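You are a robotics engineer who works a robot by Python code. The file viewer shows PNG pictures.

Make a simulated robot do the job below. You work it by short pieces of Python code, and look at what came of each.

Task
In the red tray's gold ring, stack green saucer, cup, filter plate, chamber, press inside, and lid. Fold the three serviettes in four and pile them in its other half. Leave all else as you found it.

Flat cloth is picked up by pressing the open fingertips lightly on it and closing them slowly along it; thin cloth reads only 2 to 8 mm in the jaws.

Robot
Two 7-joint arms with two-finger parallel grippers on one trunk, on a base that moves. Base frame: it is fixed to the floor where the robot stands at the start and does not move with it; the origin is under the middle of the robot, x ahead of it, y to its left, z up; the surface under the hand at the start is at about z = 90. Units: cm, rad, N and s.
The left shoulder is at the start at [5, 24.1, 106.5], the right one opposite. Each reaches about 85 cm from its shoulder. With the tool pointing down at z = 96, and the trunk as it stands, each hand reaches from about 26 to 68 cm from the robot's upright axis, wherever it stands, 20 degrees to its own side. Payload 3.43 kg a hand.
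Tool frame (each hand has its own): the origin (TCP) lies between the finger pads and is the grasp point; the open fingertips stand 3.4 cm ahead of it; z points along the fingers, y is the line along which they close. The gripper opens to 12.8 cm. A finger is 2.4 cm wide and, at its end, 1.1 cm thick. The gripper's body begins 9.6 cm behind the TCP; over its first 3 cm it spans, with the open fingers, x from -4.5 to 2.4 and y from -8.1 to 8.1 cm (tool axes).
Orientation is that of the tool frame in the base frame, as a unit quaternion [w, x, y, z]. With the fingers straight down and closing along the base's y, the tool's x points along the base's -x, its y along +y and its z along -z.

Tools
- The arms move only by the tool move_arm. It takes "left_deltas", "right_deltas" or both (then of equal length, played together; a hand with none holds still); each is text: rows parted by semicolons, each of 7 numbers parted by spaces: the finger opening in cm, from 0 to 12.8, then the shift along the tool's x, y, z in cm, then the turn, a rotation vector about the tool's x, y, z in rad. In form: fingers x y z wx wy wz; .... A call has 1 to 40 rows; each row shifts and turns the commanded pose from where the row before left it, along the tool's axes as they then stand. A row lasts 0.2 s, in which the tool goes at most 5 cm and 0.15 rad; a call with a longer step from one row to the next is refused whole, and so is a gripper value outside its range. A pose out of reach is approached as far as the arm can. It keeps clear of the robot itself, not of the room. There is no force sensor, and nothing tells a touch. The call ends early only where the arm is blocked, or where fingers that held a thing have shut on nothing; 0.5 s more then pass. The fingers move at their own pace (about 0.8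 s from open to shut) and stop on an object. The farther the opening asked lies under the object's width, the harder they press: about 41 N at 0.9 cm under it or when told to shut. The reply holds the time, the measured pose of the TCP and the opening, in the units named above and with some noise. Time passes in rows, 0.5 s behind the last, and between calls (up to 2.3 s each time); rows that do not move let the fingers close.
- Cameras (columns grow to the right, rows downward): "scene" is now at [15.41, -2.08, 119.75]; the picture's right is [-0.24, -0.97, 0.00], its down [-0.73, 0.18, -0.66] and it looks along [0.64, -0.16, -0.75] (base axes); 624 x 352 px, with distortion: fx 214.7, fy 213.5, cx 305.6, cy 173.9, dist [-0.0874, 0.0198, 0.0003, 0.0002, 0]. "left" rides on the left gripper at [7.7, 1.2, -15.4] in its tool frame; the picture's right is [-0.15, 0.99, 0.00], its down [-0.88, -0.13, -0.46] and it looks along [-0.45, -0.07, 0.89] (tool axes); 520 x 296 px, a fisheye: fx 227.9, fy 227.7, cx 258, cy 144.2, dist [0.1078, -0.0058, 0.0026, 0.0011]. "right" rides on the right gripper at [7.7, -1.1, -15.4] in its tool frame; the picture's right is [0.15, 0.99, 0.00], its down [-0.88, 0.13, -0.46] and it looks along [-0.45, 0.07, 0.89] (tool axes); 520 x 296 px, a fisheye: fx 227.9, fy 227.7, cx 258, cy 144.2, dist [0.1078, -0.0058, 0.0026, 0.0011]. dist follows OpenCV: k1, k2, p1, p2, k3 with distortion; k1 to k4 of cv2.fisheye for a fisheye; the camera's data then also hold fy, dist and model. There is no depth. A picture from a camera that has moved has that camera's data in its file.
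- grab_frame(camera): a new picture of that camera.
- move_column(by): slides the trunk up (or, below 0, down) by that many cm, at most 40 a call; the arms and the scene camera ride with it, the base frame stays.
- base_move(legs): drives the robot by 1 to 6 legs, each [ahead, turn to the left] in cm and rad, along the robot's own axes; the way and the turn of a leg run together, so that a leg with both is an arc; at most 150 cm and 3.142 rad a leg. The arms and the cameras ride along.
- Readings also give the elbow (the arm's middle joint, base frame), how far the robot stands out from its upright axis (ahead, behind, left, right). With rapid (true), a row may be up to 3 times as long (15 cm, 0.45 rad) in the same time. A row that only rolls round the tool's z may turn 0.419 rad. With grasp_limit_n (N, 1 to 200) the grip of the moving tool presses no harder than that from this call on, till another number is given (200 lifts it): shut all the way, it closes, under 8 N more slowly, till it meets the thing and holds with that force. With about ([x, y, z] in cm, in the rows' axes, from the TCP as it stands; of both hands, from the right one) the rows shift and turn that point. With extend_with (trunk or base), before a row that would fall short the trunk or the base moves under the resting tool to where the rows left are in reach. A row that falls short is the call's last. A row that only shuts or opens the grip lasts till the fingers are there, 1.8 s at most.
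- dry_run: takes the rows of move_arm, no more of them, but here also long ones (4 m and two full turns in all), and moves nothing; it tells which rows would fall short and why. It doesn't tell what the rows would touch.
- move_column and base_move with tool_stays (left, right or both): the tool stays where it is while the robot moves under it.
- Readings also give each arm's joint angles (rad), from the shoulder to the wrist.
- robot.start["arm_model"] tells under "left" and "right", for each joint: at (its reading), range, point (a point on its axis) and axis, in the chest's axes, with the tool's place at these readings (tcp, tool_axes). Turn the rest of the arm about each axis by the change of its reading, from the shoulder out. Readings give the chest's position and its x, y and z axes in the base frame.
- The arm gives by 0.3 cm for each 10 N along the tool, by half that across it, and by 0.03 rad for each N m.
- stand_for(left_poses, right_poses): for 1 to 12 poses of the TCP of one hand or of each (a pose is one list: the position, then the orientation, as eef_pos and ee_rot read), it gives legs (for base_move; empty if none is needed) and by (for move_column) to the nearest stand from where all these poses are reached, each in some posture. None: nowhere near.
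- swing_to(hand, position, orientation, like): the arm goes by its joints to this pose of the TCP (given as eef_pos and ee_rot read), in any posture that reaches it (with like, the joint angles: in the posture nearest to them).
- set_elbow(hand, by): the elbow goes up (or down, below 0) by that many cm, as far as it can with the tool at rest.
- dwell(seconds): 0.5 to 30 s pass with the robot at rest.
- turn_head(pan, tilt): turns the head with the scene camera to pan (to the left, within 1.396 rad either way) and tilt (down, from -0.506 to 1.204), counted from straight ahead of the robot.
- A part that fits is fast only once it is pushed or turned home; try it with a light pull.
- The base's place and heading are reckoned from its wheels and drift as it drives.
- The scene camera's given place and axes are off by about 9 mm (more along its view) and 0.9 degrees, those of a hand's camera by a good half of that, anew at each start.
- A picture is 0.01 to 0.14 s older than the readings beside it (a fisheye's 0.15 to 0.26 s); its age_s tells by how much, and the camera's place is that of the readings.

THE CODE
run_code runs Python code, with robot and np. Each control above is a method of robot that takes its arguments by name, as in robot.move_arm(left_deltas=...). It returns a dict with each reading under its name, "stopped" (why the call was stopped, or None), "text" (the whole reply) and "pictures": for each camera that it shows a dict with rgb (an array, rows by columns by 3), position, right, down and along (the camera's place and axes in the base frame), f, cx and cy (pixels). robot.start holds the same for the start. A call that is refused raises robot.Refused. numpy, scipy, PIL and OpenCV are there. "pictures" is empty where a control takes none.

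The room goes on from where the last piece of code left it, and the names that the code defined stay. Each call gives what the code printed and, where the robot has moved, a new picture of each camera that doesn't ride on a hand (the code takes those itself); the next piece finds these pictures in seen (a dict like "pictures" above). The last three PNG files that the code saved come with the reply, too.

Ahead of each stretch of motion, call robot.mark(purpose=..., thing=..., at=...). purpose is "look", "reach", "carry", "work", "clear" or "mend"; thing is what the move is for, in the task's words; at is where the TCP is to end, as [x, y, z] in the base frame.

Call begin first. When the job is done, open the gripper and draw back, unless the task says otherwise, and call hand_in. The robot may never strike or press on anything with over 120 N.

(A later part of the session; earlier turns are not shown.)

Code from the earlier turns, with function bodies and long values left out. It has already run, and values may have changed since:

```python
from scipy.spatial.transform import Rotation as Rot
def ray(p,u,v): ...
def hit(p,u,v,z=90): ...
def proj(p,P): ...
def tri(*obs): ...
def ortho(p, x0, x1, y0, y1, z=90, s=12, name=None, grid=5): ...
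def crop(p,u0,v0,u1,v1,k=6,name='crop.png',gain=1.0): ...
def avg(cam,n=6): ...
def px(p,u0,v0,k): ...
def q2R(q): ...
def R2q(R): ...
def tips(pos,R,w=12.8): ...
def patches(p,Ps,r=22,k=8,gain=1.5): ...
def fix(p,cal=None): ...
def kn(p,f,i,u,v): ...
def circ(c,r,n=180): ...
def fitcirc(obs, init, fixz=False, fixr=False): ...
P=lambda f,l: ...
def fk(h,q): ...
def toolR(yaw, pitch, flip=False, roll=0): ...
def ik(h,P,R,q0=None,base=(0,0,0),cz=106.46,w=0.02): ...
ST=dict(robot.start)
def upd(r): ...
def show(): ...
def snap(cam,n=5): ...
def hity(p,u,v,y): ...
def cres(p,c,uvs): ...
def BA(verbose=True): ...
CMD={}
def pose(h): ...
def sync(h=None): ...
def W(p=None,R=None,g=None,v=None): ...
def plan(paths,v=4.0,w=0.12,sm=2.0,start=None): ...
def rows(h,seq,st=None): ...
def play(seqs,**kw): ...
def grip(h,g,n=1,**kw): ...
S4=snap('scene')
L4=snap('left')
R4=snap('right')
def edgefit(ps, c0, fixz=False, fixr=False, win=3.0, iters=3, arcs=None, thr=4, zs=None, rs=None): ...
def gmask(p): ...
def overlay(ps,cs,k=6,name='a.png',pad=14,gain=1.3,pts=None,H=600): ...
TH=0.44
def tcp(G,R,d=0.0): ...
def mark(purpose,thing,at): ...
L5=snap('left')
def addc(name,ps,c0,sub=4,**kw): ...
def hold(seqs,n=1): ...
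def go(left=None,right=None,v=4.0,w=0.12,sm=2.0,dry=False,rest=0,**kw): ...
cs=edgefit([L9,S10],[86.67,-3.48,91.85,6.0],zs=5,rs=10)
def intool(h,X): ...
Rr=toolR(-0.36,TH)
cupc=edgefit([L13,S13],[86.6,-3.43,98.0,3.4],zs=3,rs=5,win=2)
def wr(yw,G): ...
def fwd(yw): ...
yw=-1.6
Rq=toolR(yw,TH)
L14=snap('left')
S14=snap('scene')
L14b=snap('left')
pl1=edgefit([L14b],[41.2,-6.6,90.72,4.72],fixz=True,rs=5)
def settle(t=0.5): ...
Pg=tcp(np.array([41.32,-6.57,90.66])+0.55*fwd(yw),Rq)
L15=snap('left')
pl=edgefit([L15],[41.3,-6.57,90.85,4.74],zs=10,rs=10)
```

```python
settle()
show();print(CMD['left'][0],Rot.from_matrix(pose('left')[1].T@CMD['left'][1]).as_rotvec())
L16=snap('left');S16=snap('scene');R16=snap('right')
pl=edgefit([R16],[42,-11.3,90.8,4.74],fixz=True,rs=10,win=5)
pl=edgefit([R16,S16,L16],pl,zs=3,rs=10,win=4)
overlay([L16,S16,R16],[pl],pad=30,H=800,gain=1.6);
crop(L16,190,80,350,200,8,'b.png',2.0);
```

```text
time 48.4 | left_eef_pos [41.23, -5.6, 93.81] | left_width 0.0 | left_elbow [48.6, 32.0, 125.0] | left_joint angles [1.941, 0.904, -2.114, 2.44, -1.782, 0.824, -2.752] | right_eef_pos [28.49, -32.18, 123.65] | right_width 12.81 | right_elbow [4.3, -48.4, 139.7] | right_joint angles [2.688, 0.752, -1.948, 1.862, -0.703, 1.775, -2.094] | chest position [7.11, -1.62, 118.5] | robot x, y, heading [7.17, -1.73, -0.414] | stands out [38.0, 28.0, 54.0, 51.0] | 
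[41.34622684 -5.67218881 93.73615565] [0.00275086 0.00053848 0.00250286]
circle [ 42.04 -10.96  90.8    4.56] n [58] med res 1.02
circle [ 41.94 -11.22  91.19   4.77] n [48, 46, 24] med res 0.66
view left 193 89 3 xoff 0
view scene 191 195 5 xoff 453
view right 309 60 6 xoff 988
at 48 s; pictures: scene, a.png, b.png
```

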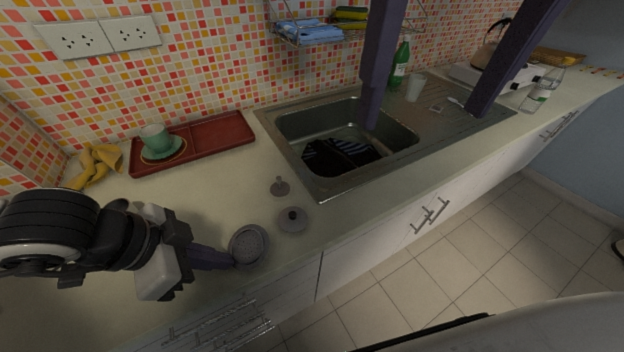

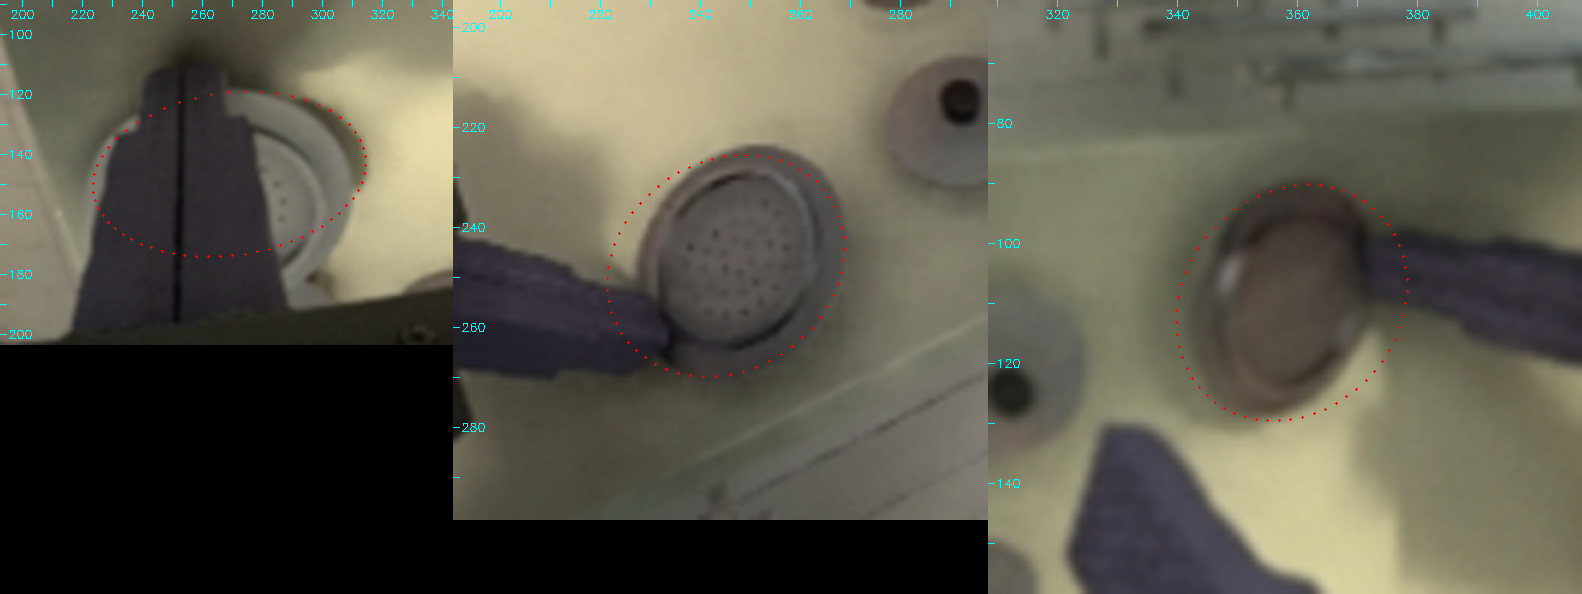

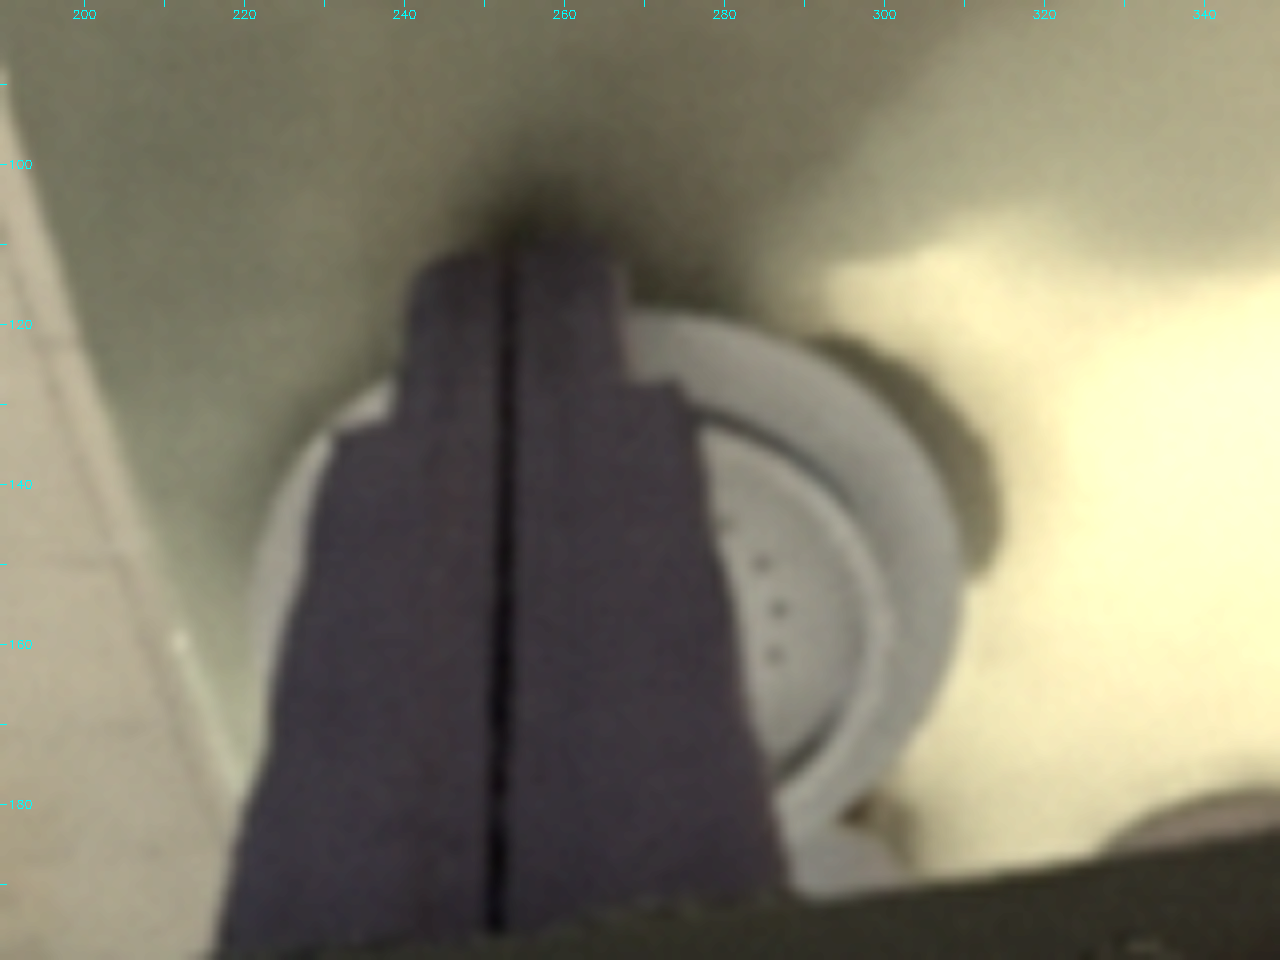

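```python
p0=CMD['left'][0]
Pg=tcp(np.array([41.9,-11.3,91.5])+1.0*fwd(yw),Rq)
mark('mend','filter plate',Pg-Rq[:,2]*4)
go(left=[W(p0+[0,0.3,1.5],v=0.5),W(p0+[0,0.3,3.0],v=1.5),W(Pg-Rq[:,2]*4,g=8.2,v=2)],grasp_limit_n=15)
settle()
L17=snap('left');S17=snap('scene');R17=snap('right')
pl=edgefit([R17,S17,L17],[41.9,-11.3,90.8,4.74],zs=10,rs=10,win=6,iters=4)
co=edgefit([R17,S17,L17],[pl[0],pl[1],91.5,3.5],zs=3,rs=3,win=2)
overlay([L17,S17,R17],[pl,co],pad=20,H=800,gain=1.6);crop(L17,190,40,330,150,10,'b.png',1.8);
```

```text
left n 9 at [41.86 -9.11 98.26] err [-0.1   0.04  0.06] rot err 0.004 w 8.17 elbow [49.0, 29.1, 127.9]
circle [ 41.79 -11.93  90.22   4.81] n [67, 55, 61] med res 0.26
circle [ 41.48 -11.87  91.51   3.42] n [51, 53, 72] med res 0.36
view left 190 40 4 xoff 0
view scene 206 206 6 xoff 508
view right 315 69 7 xoff 1024
at 51 s; pictures: scene, a.png, b.png
```

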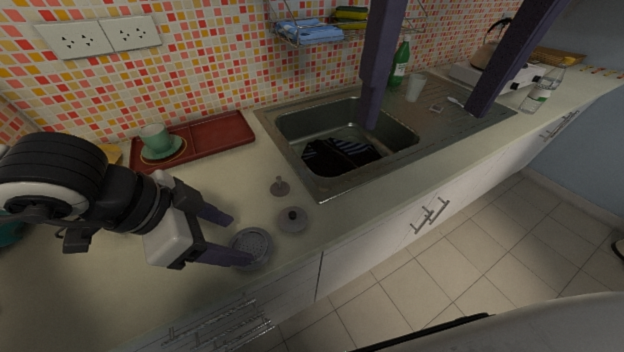

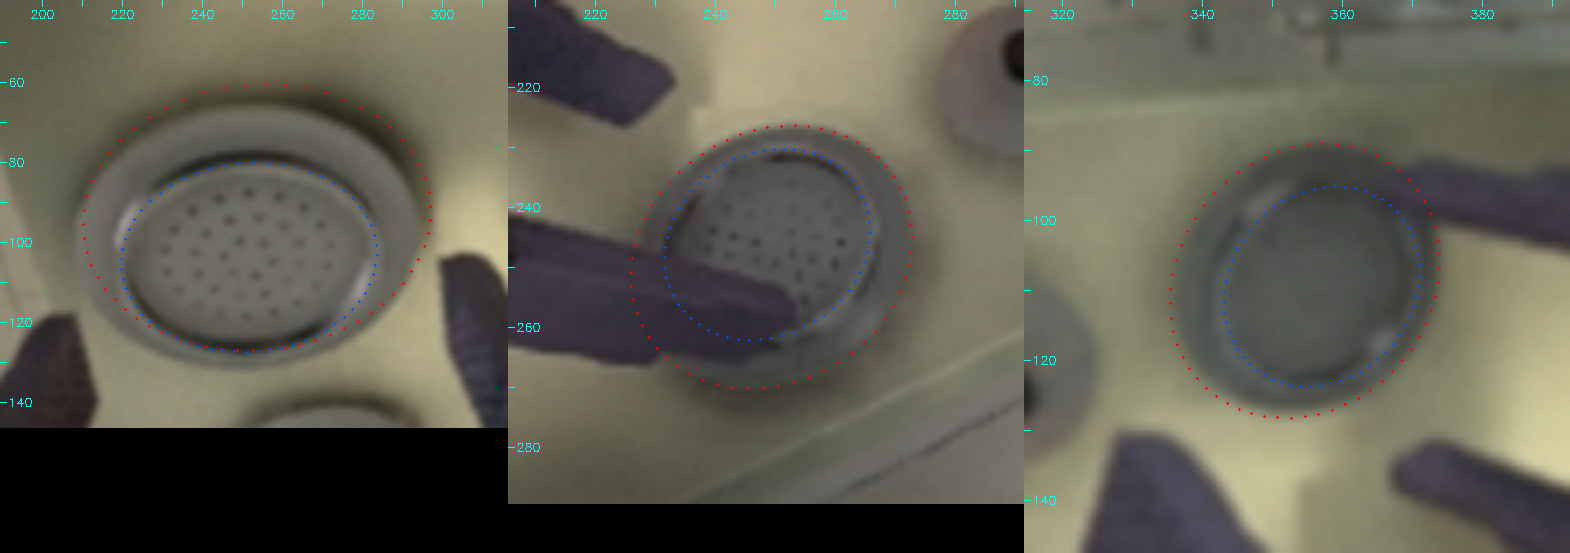

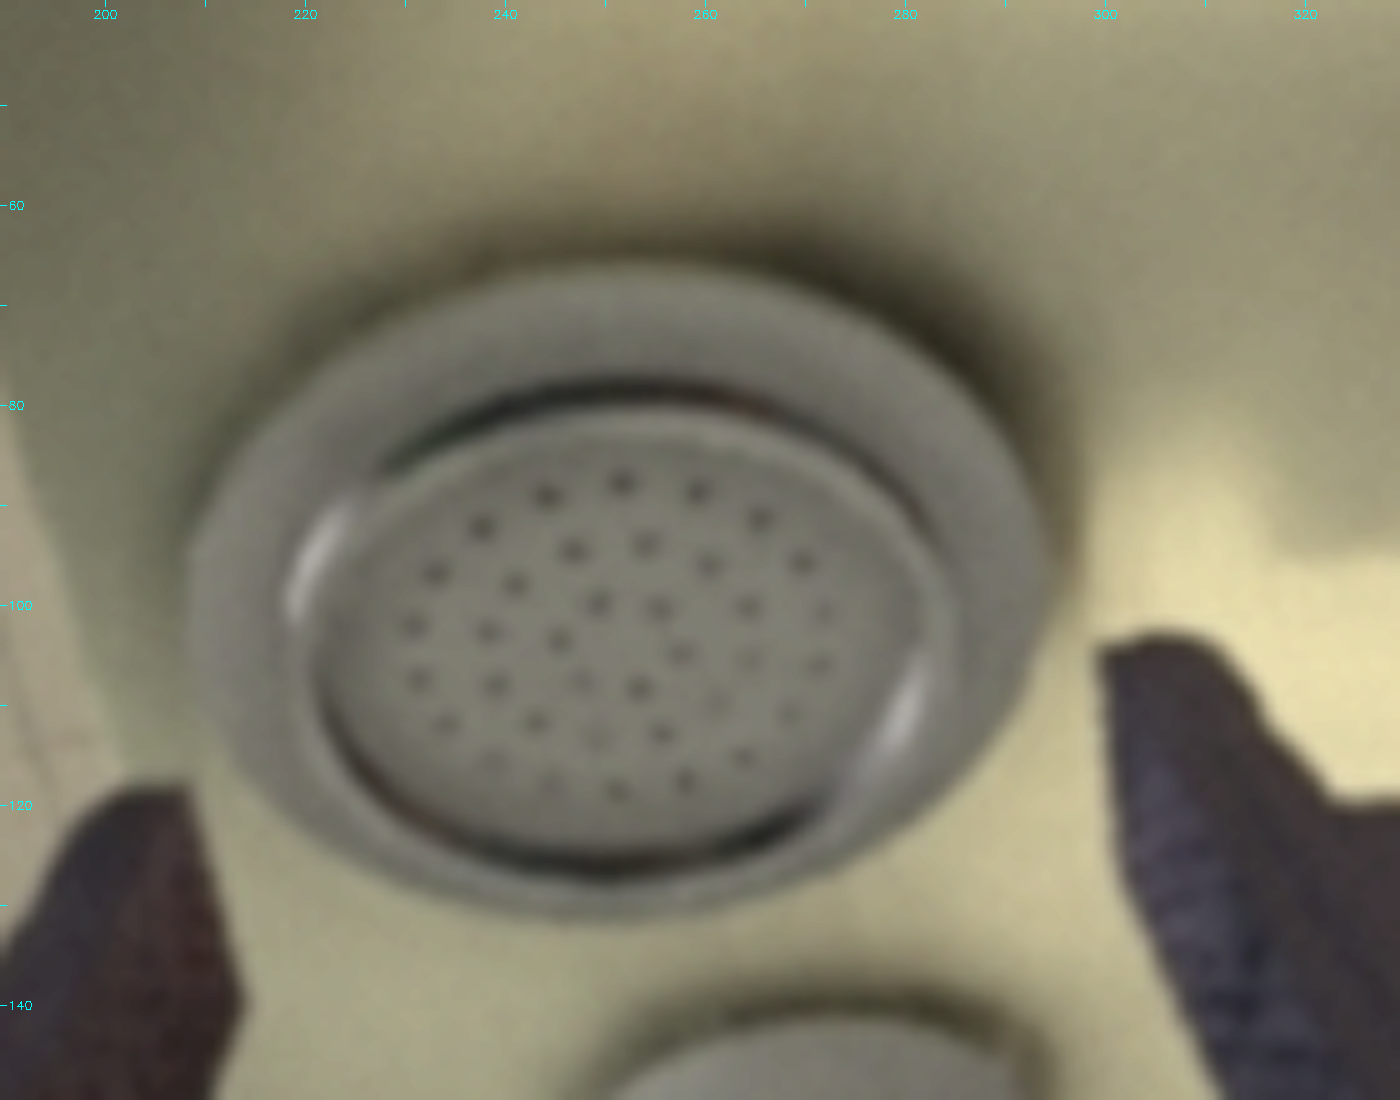

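```python
l17=px(L17,190,40,10)
fl=P(l17,[(188,610),(640,258),(1050,570),(600,922),(300,385),(900,345),(960,770),(290,815)])
print('flange r fixed',fitcirc(fl,[41.5,-12,90.8,4.73],fixr=True))
pl=edgefit([R17,S17,L17],[41.5,-11.95,90.85,4.73],zs=1,rs=3,win=2)
z=pl[2];print(fitcirc(fl,[41.5,-12,z,4.73],fixz=True))
cl=P(l17,[(630,422),(298,620),(938,600),(600,888),(400,480),(850,490)])
for z_ in (91.1,91.3,91.5): print(z_,fitcirc(cl,[41.5,-12,z_,3.4],fixz=True))
for z_ in (90.7,90.85,91): print('base of collar',hit(*l17(625,375),z_),'holes',hit(*l17(620,646),z_))
# finger geometry seen by the hand camera
p,R=pose('left')
for uv in [(1098,652),(190,790),(245,1010)]:
    o,d=ray(*l17(*uv));o=R.T@(o-p);d=R.T@d;y=np.sign(uv[0]-600)*ST['left_width']/2;print(o+d*(y-o[1])/d[1])
```

```text
flange r fixed (array([ 41.43, -12.06,  90.77,   4.73]), array([0.03, 0.08, 0.1 , 0.  ]), 0.42)
circle [ 41.44 -12.04  90.87   4.73] n [67, 58, 68] med res 0.22
(array([ 41.44, -11.97,  90.87,   4.7 ]), array([0.03, 0.04, 0.  , 0.02]), 0.42)
91.1 (array([ 41.31, -12.4 ,  91.1 ,   3.54]), array([0.03, 0.05, 0.  , 0.03]), 0.4)
91.3 (array([ 41.33, -12.21,  91.3 ,   3.51]), array([0.03, 0.05, 0.  , 0.03]), 0.4)
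91.5 (array([ 41.36, -12.03,  91.5 ,   3.47]), array([0.03, 0.05, 0.  , 0.03]), 0.4)
base of collar [42.09871816 -8.71932705 90.7       ] holes [ 41.38830149 -12.30015081  90.7       ]
base of collar [42.10964955 -8.61191816 90.85      ] holes [ 41.40490127 -12.16417068  90.85      ]
base of collar [42.12058094 -8.50450927 91.        ] holes [ 41.42150104 -12.02819055  91.        ]
[1.23720974 4.085      2.88540617]
[ 1.23955265 -4.085       2.9610017 ]
[-0.94312963 -4.085       2.8440036 ]
at 51 s; pictures: none, as the robot has not moved
```

```python
Pg=tcp(np.array([41.47,-12.0,90.58])+0.85*fwd(yw),Rq)
mark('mend','filter plate',Pg)
go(left=[W(Pg+[0,0,2.2],g=11,v=1.5),W(Pg,v=0.8)],rest=2)
L18=snap('left');overlay([L18],[pl],pad=50,H=800,gain=1.6);
```

```text
left n 9 at [ 41.43 -11.41  93.71] err [-0.06 -0.01  0.05] rot err 0.007 w 10.98 elbow [50.8, 25.3, 125.8]
view left 150 23 4 xoff 0
at 53 s; pictures: scene, a.png
```

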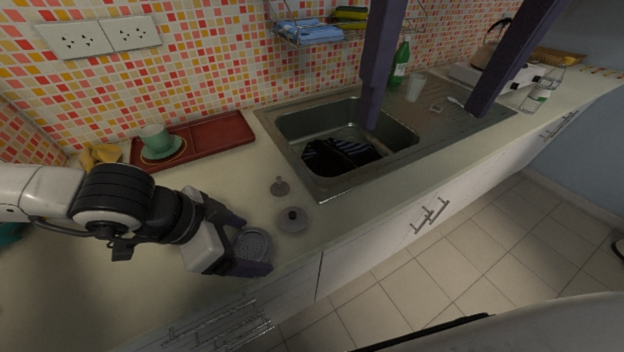

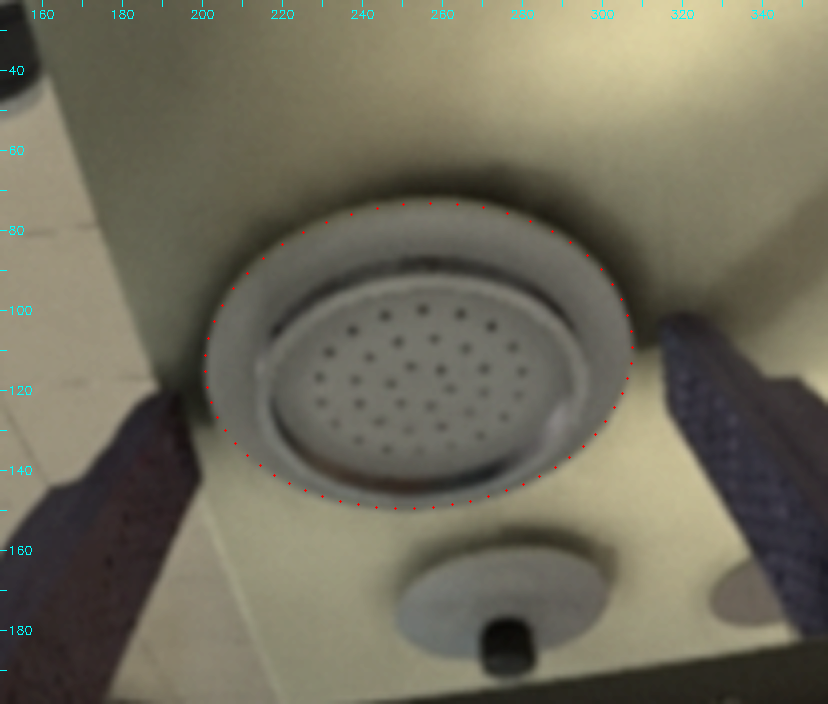

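```python
mark('mend','filter plate',Pg)
grip('left',8.5,grasp_limit_n=7)
settle()
print(ST['left_width'])
L19=snap('left');pl2=edgefit([L19],pl,zs=10,rs=10,win=2);overlay([L19],[pl2],pad=50,H=800,gain=1.6);
```

```text
left n 1 at [ 41.43 -11.4   93.7 ] err [-0.06  0.    0.04] rot err 0.007 w 9.16 elbow [50.8, 25.3, 125.8]
9.16
circle [ 41.38 -12.03  90.88   4.8 ] n [55] med res 0.21
view left 149 22 4 xoff 0
at 56 s; pictures: scene, a.png
```

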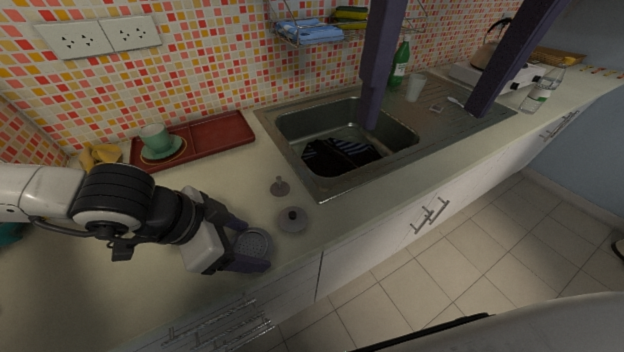

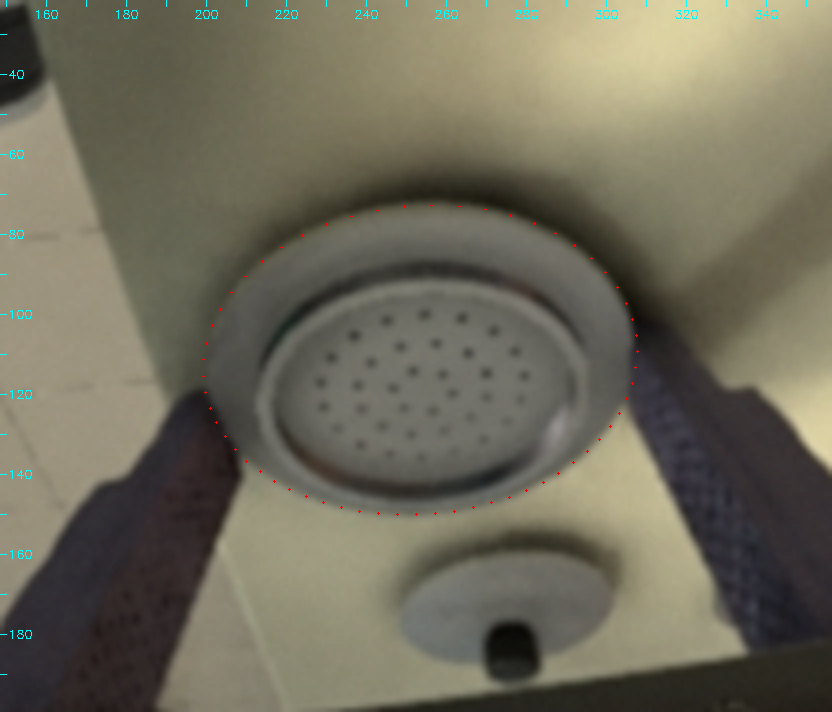

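```python
op=intool('left',[41.41,-12.03,90.88])
AX=np.array([86.57,-3.44])
Pp=np.array([*AX,98.2])-Rr@op
mark('carry','filter plate',Pp)
go(left=[W(Pg+[0,0,3],v=1.5),W(Pg+[10,2,11],toolR(-1.2,TH)),W(Pp+[-3,1,4],Rr),W(Pp+[0,0,2.0],v=1.5)],grasp_limit_n=12)
settle()
L20=snap('left');S20=snap('scene')
p,R=pose('left');c=edgefit([L20],list(p+R@op)+[4.78],zs=10,rs=10,win=2);print(p+R@op)
overlay([L20,S20],[c,cupc,cs],pad=20,H=800,gain=1.5);
```

```text
left n 18 at [ 85.89  -3.22 102.96] err [-0.1   0.01 -0.06] rot err 0.006 w 9.16 elbow [51.8, 17.5, 124.8]
circle [ 86.61  -3.47 100.14   4.75] n [54] med res 0.14
[ 86.47784923  -3.40495105 100.14695443]
view left 176 0 4 xoff 0
view scene 110 94 9 xoff 604
at 61 s; pictures: scene, a.png
```

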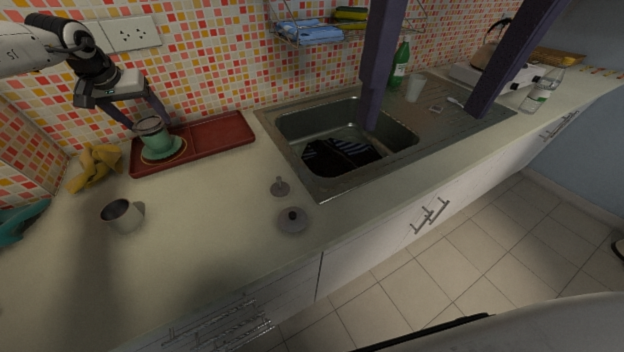

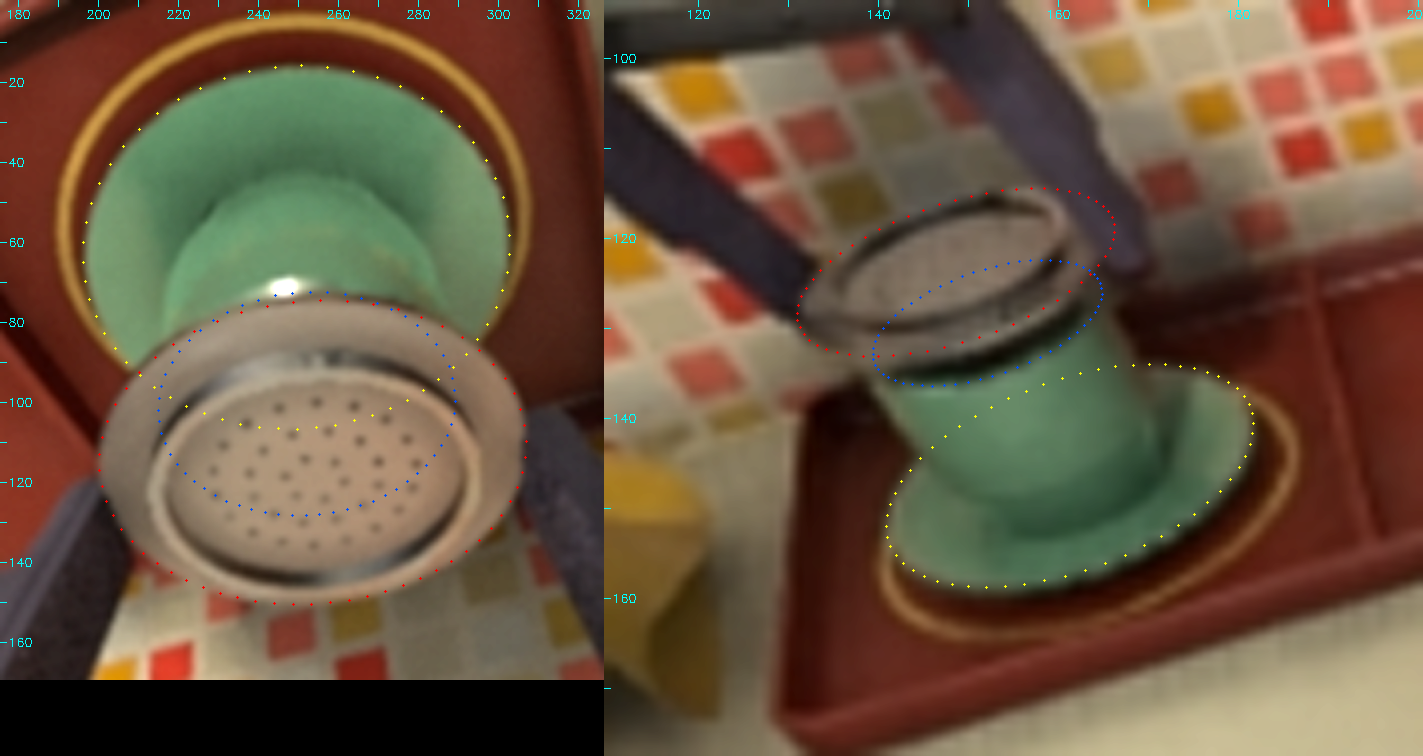

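```python
mark('carry','filter plate',Pp)
go(left=[W(Pp+[0,0,0.02],v=0.6)],sm=1,rest=1)
L21=snap('left');S21=snap('scene')
p,R=pose('left');c=edgefit([L21],list(p+R@op)+[4.78],zs=10,rs=10,win=2);print(p+R@op)
overlay([L21,S21],[c,cs],pad=20,H=800,gain=1.5);
```

```text
left n 6 at [ 85.93  -3.23 101.22] err [-0.06 -0.    0.18] rot err 0.007 w 9.16 elbow [52.0, 17.6, 124.0]
circle [86.65 -3.51 98.39  4.76] n [56] med res 0.13
[86.51879843 -3.4528981  98.39983461]
view left 174 2 4 xoff 0
view scene 114 99 10 xoff 612
at 62 s; pictures: scene, a.png
```

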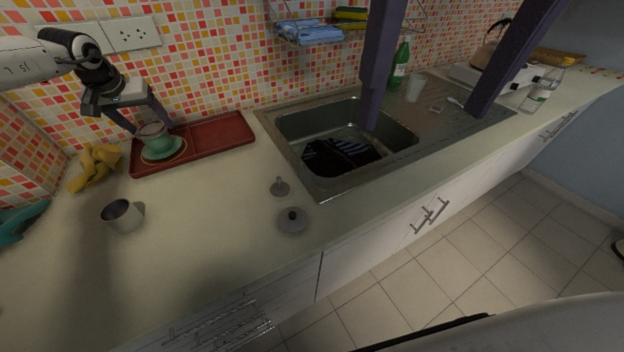

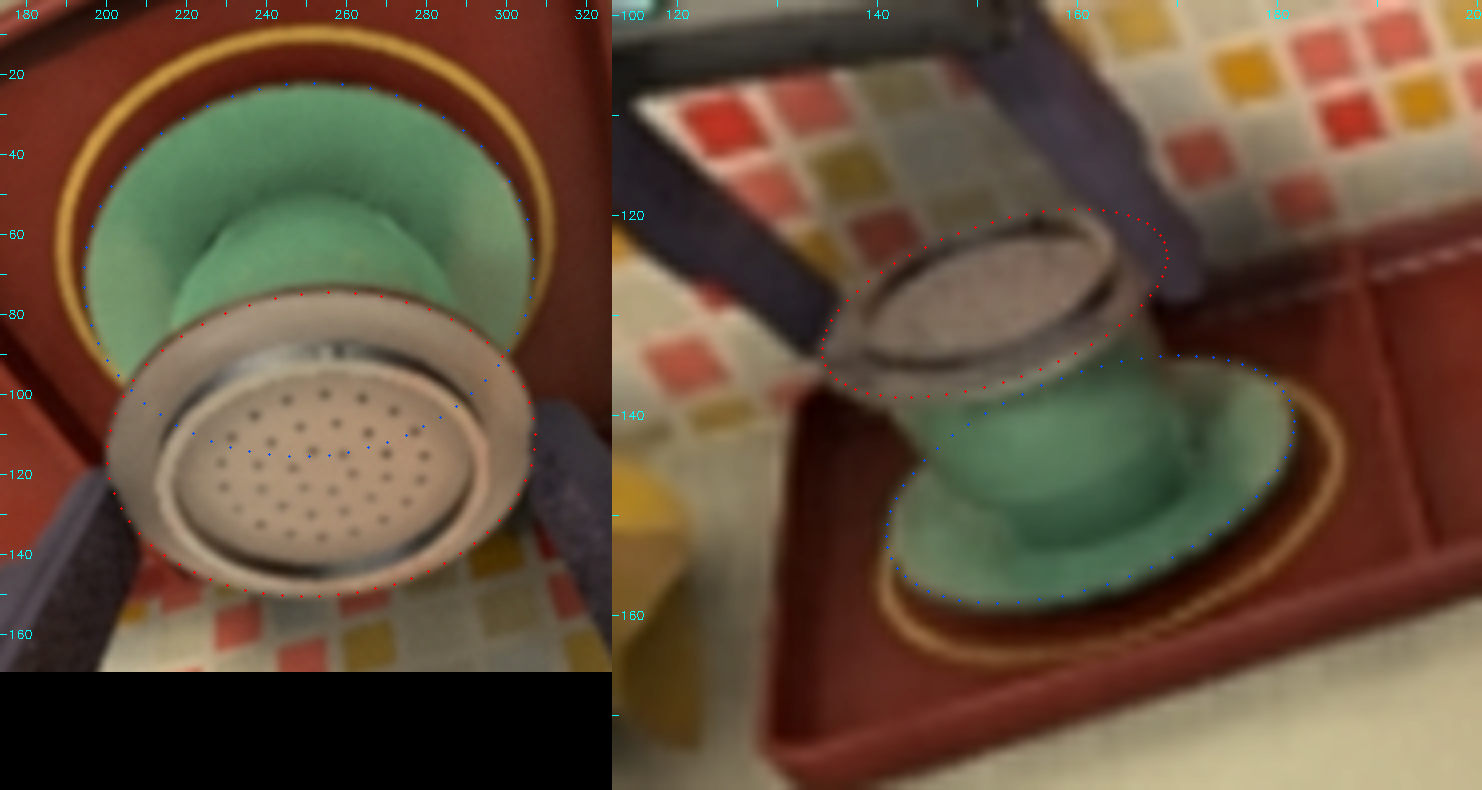

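```python
Pp=CMD['left'][0]+[0,0,0.22]
mark('clear','filter plate',Pp-Rr[:,2]*7)
go(left=[W(Pp,g=11.5,v=0.3)],sm=1)
go(left=[W(Pp-Rr[:,2]*2,v=1.5),W(Pp-Rr[:,2]*7,v=2.5)],rest=1)
L22=snap('left')
Rc=toolR(-0.3,TH);Pg=tcp([63.1,8.85,94.3],Rc,1.5)
mark('reach','chamber',Pg)
go(left=[W(Pg-Rc[:,2]*6.5,Rc,9)]);settle()
L23=snap('left');S23=snap('scene')
plc=edgefit([L22,S23],[86.6,-3.47,98.39,4.75],zs=10,rs=10,win=2)
ch=edgefit([L23,S4,R4,L5],[63.1,8.85,95.85,2.8],zs=3,rs=3,win=2)
overlay([L22,S23],[plc,cs],pad=20,H=800,gain=1.5);overlay([L23,S4],[ch,[ch[0],ch[1],90.0,3.0]],pad=30,H=800,gain=1.5,name='b.png');
```

```text
left n 2 at [ 85.93  -3.23 101.23] err [-0.06 -0.   -0.03] rot err 0.008 w 11.44 elbow [51.9, 17.3, 123.9]
left n 7 at [ 83.17  -2.17 107.53] err [-0.03  0.01 -0.07] rot err 0.009 w 11.44 elbow [50.8, 20.6, 128.2]
left n 9 at [ 59.59   9.9  101.98] err [-0.09 -0.01  0.08] rot err 0.005 w 9.04 elbow [41.2, 41.6, 124.4]
circle [86.73 -3.5  98.3   4.76] n [72, 64] med res 0.26
circle [63.28  8.97 95.71  2.81] n [72, 72, 72, 72] med res 0.13
view left 187 5 5 xoff 0
view scene 114 99 10 xoff 640
view left 200 32 6 xoff 0
view scene 70 168 8 xoff 678
at 67 s; pictures: scene, a.png, b.png
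```

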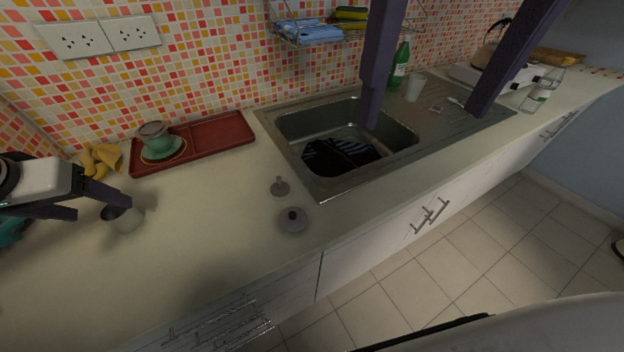

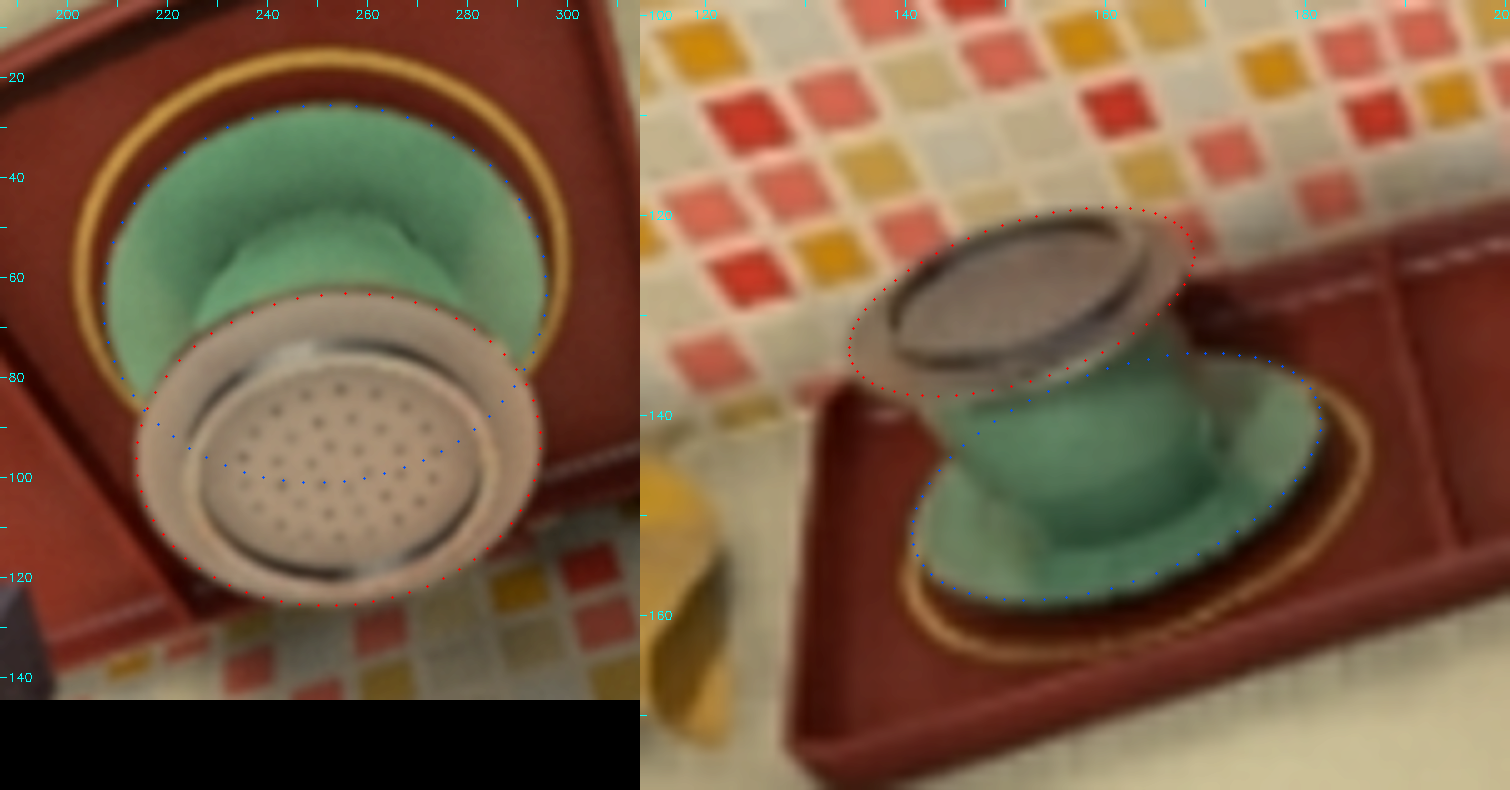

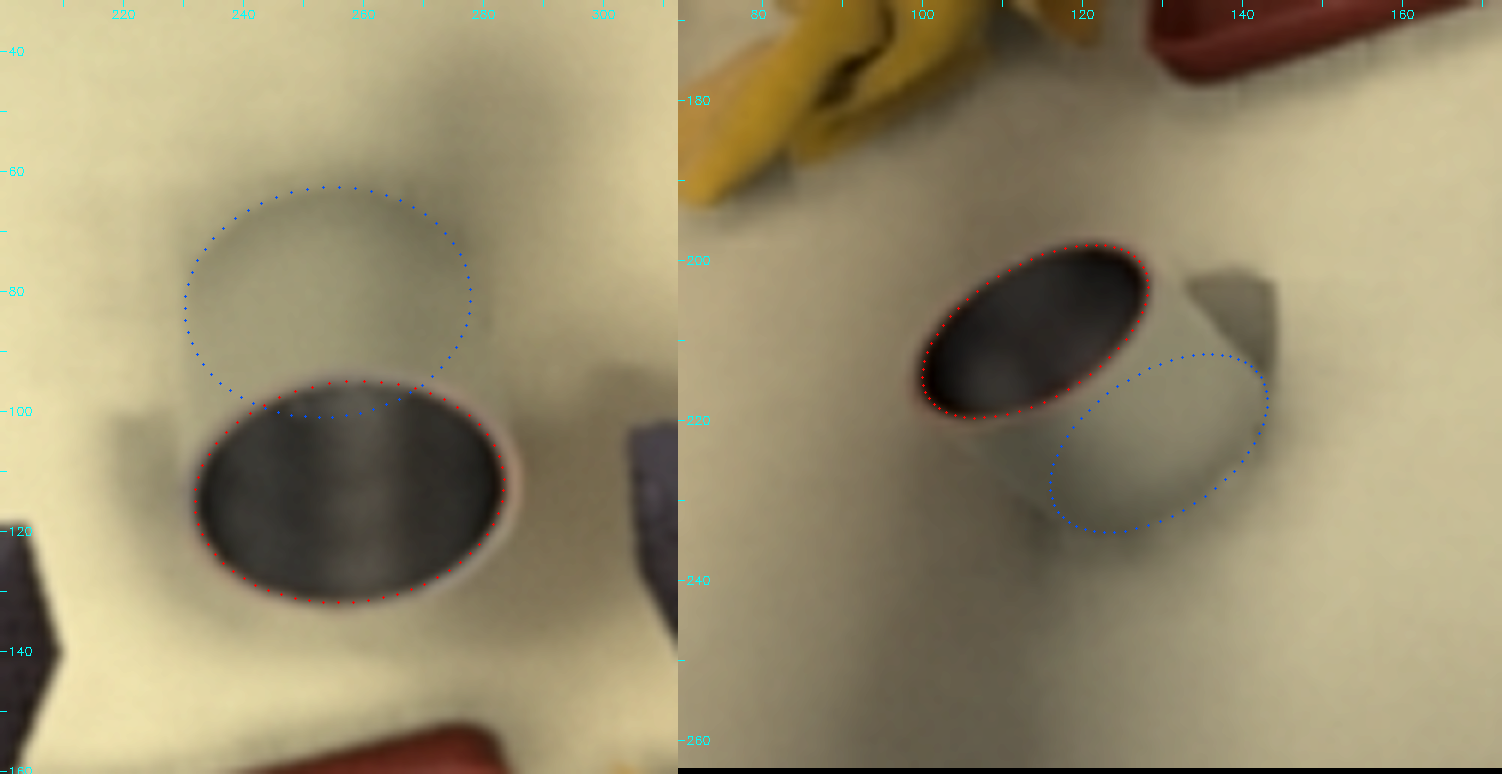

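```python
Pg=tcp([63.28,8.97,94.2],Rc,1.5)
mark('reach','chamber',Pg)
go(left=[W(Pg-Rc[:,2]*1.5,v=2),W(Pg,v=1)],rest=1)
grip('left',0,grasp_limit_n=15)
L24=snap('left')
ch2=edgefit([L24],ch,zs=10,rs=10,win=2)
och=intool('left',ch2)
AX=np.array([86.66,-3.49])
Pp=np.array([*AX,98.4+(ch2[2]-90.0)])-Rr@och
if 5.5<ST['left_width']<6.4:
    mark('carry','chamber',Pp)
    go(left=[W(Pg+[1,-0.5,4],v=2),W(Pp+[-8,3,3.5],Rr),W(Pp+[0,0,3],v=3),W(Pp+[0,0,1.5],v=1)]);settle()
    L25=snap('left');S25=snap('scene')
    p,R=pose('left');c=edgefit([L25],list(p+R@och)+[2.81],zs=10,rs=10,win=2);print(p+R@och)
    pl_=edgefit([L25],plc,zs=10,rs=10,win=2)
    overlay([L25,S25],[c,plc,[c[0],c[1],c[2]-5.75,3.0]],pad=30,H=800,gain=1.5)
```

```text
left n 8 at [62.45  9.15 95.95] err [-0.06 -0.06  0.03] rot err 0.006 w 9.04 elbow [43.3, 39.9, 123.6]
left n 1 at [62.45  9.14 95.94] err [-0.06 -0.07  0.02] rot err 0.004 w 6.12 elbow [43.3, 39.9, 123.5]
circle [63.32  8.86 95.72  2.84] n [53] med res 0.13
left n 14 at [ 85.78  -3.28 105.83] err [-0.03 -0.12 -0.01] rot err 0.002 w 6.12 elbow [51.6, 17.2, 125.3]
circle [ 86.62  -3.57 105.62   2.81] n [53] med res 0.12
[ 86.63209436  -3.57240092 105.62065395]
circle [86.64 -3.49 98.3   4.82] n [60] med res 0.22
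view left 176 16 4 xoff 0
view scene 97 70 8 xoff 604
at 75 s; pictures: scene, a.png
```

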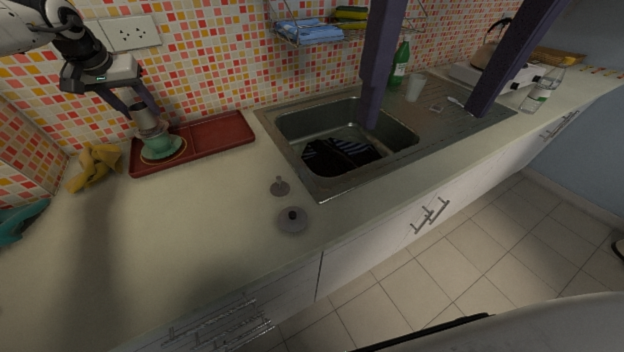

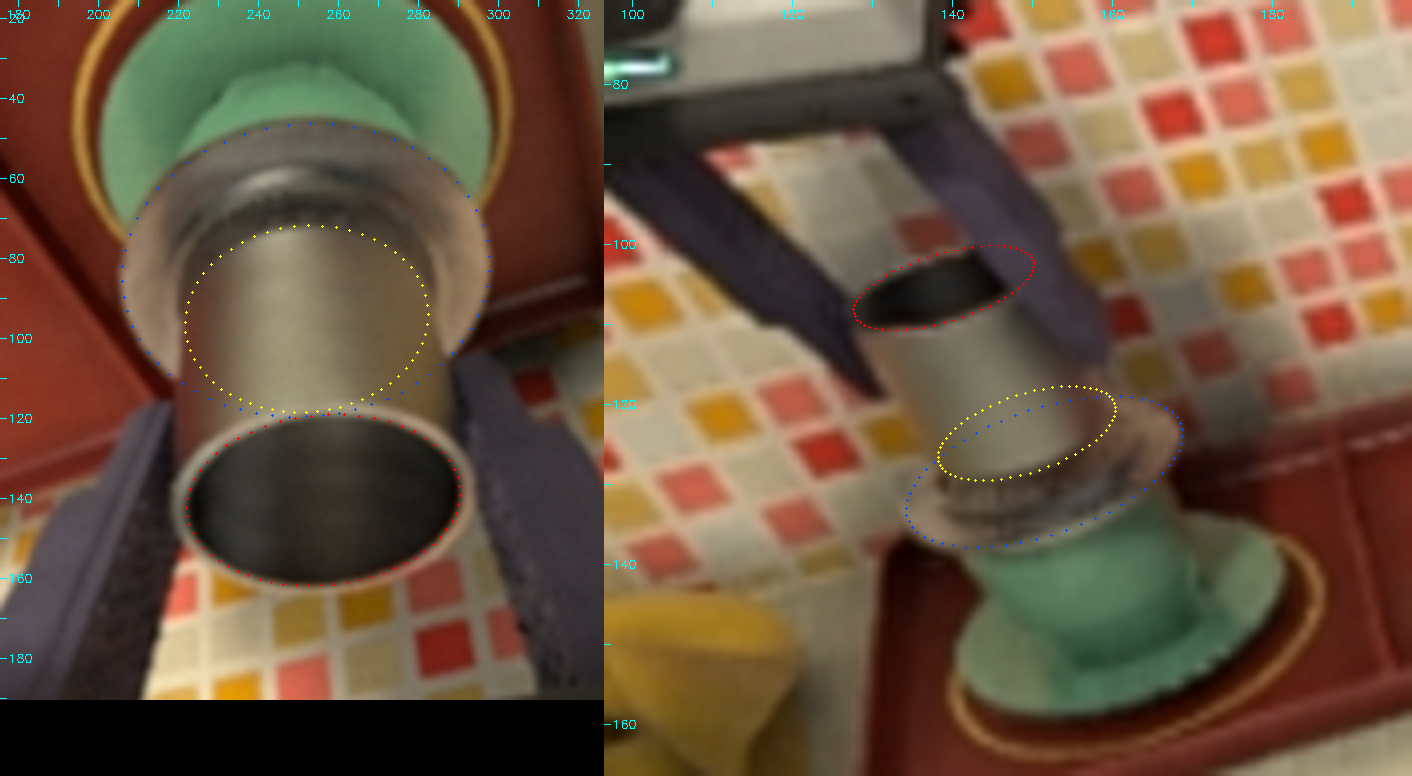

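```python
Pp=Pp+[0.0,0.08,-0.1]
mark('carry','chamber',Pp)
go(left=[W(Pp+[0,0,1.1],v=0.5),W(Pp,v=0.4)],sm=1,rest=1)
L26=snap('left');S26=snap('scene')
p,R=pose('left');c=edgefit([L26],list(p+R@och)+[2.81],zs=10,rs=10,win=2);print(p+R@och)
pl_=edgefit([L26],plc,zs=10,rs=10,win=2)
overlay([L26,S26],[c,plc,[c[0],c[1],c[2]-5.75,3.08]],pad=30,H=800,gain=1.5);
```

```text
left n 6 at [ 85.79  -3.06 104.44] err [-0.02  0.02  0.2 ] rot err 0.002 w 6.12 elbow [51.8, 17.7, 124.8]
circle [ 86.65  -3.39 104.22   2.82] n [53] med res 0.12
[ 86.64337784  -3.39007995 104.22214373]
circle [86.56 -3.47 98.3   4.78] n [50] med res 0.25
view left 173 24 4 xoff 0
view scene 99 75 8 xoff 620
at 76 s; pictures: scene, a.png
```

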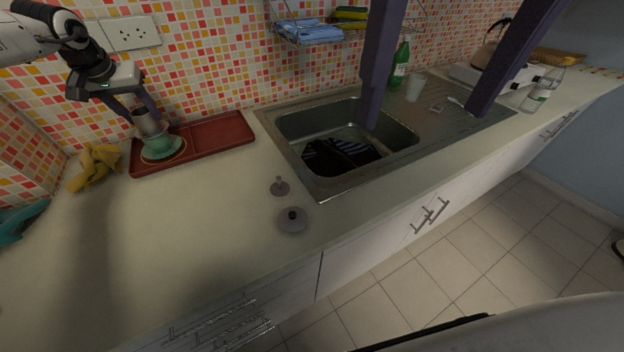

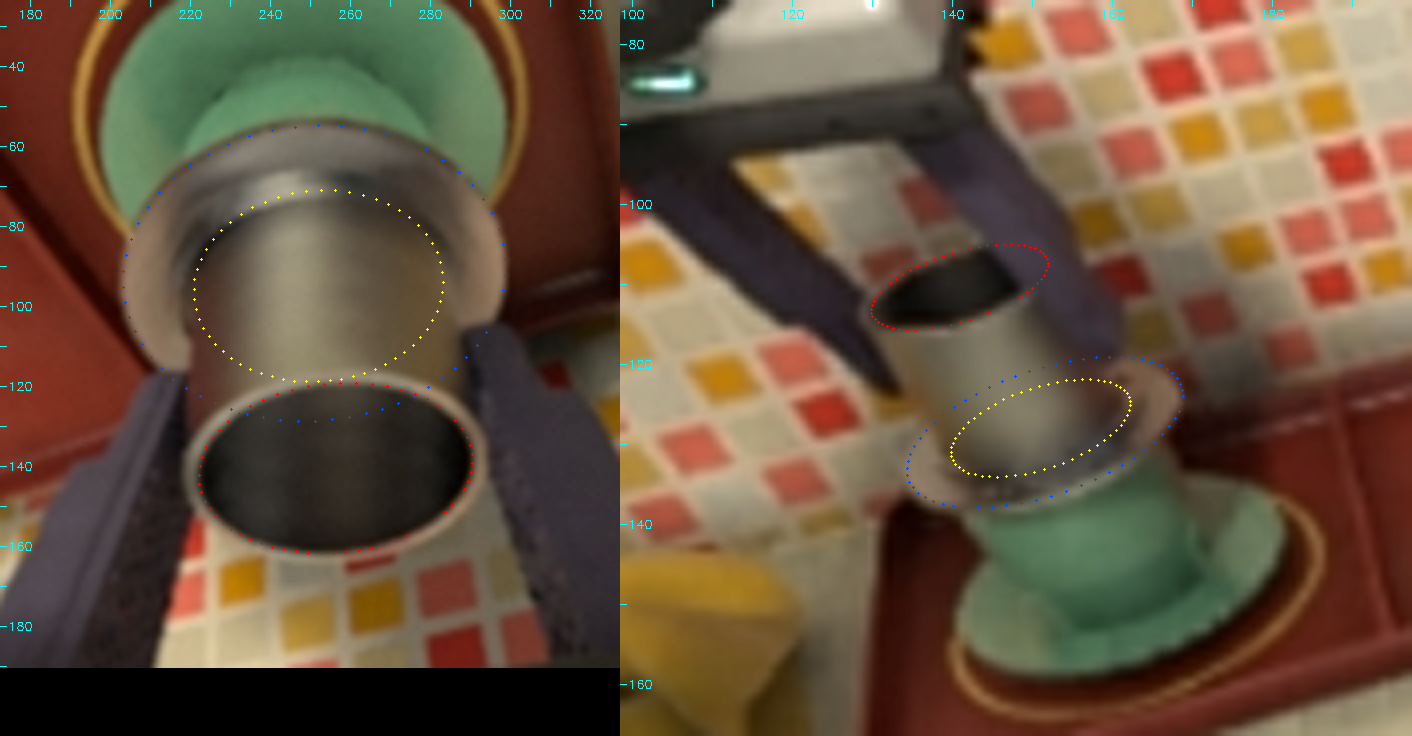

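```python
Pp=CMD['left'][0]+[0,0,0.22]
mark('clear','chamber',Pp-Rr[:,2]*6)
go(left=[W(Pp,g=8.5,v=0.3)],sm=1)
go(left=[W(Pp-Rr[:,2]*2,v=1.5),W(Pp-Rr[:,2]*6.5,v=2.5)],rest=1)
L27=snap('left')
yw=-0.9;Rq=toolR(yw,TH);Pg=tcp(np.array([51.8,-25.3,94.4-0.8])+0.5*fwd(yw),Rq)
mark('reach','press',Pg)
go(left=[W(Pg-Rq[:,2]*4,Rq,4)]);settle()
L28=snap('left');S28=snap('scene');R28=snap('right')
chc=edgefit([L27,S28],[86.63,-3.43,104.22,2.82],zs=10,rs=10,win=2)
pd=edgefit([L28,S4,R4,L4,L5],[51.85,-25.3,90.2,2.62],zs=3,rs=3,win=2)
overlay([L27,S28],[chc,plc,cs],pad=20,H=800,gain=1.5);crop(L28,200,40,320,150,9,'b.png',1.5);
```

```text
left n 2 at [ 85.75  -3.07 104.41] err [-0.06  0.01 -0.05] rot err 0.001 w 8.51 elbow [51.8, 17.8, 124.8]
left n 7 at [ 83.19  -2.15 110.34] err [-0.03 -0.05  0.  ] rot err 0.002 w 8.51 elbow [50.8, 20.5, 128.0]
left n 13 at [ 50.07 -23.26 100.3 ] err [-0.08 -0.04  0.  ] rot err 0.004 w 4.29 elbow [49.7, 12.9, 129.9]
circle [ 86.61  -3.41 104.23   2.81] n [72, 38] med res 0.13
circle [ 51.9  -25.34  90.02   2.64] n [66, 71, 70, 72, 72] med res 0.26
view left 188 0 5 xoff 0
view scene 110 85 8 xoff 615
at 82 s; pictures: scene, a.png, b.png
```

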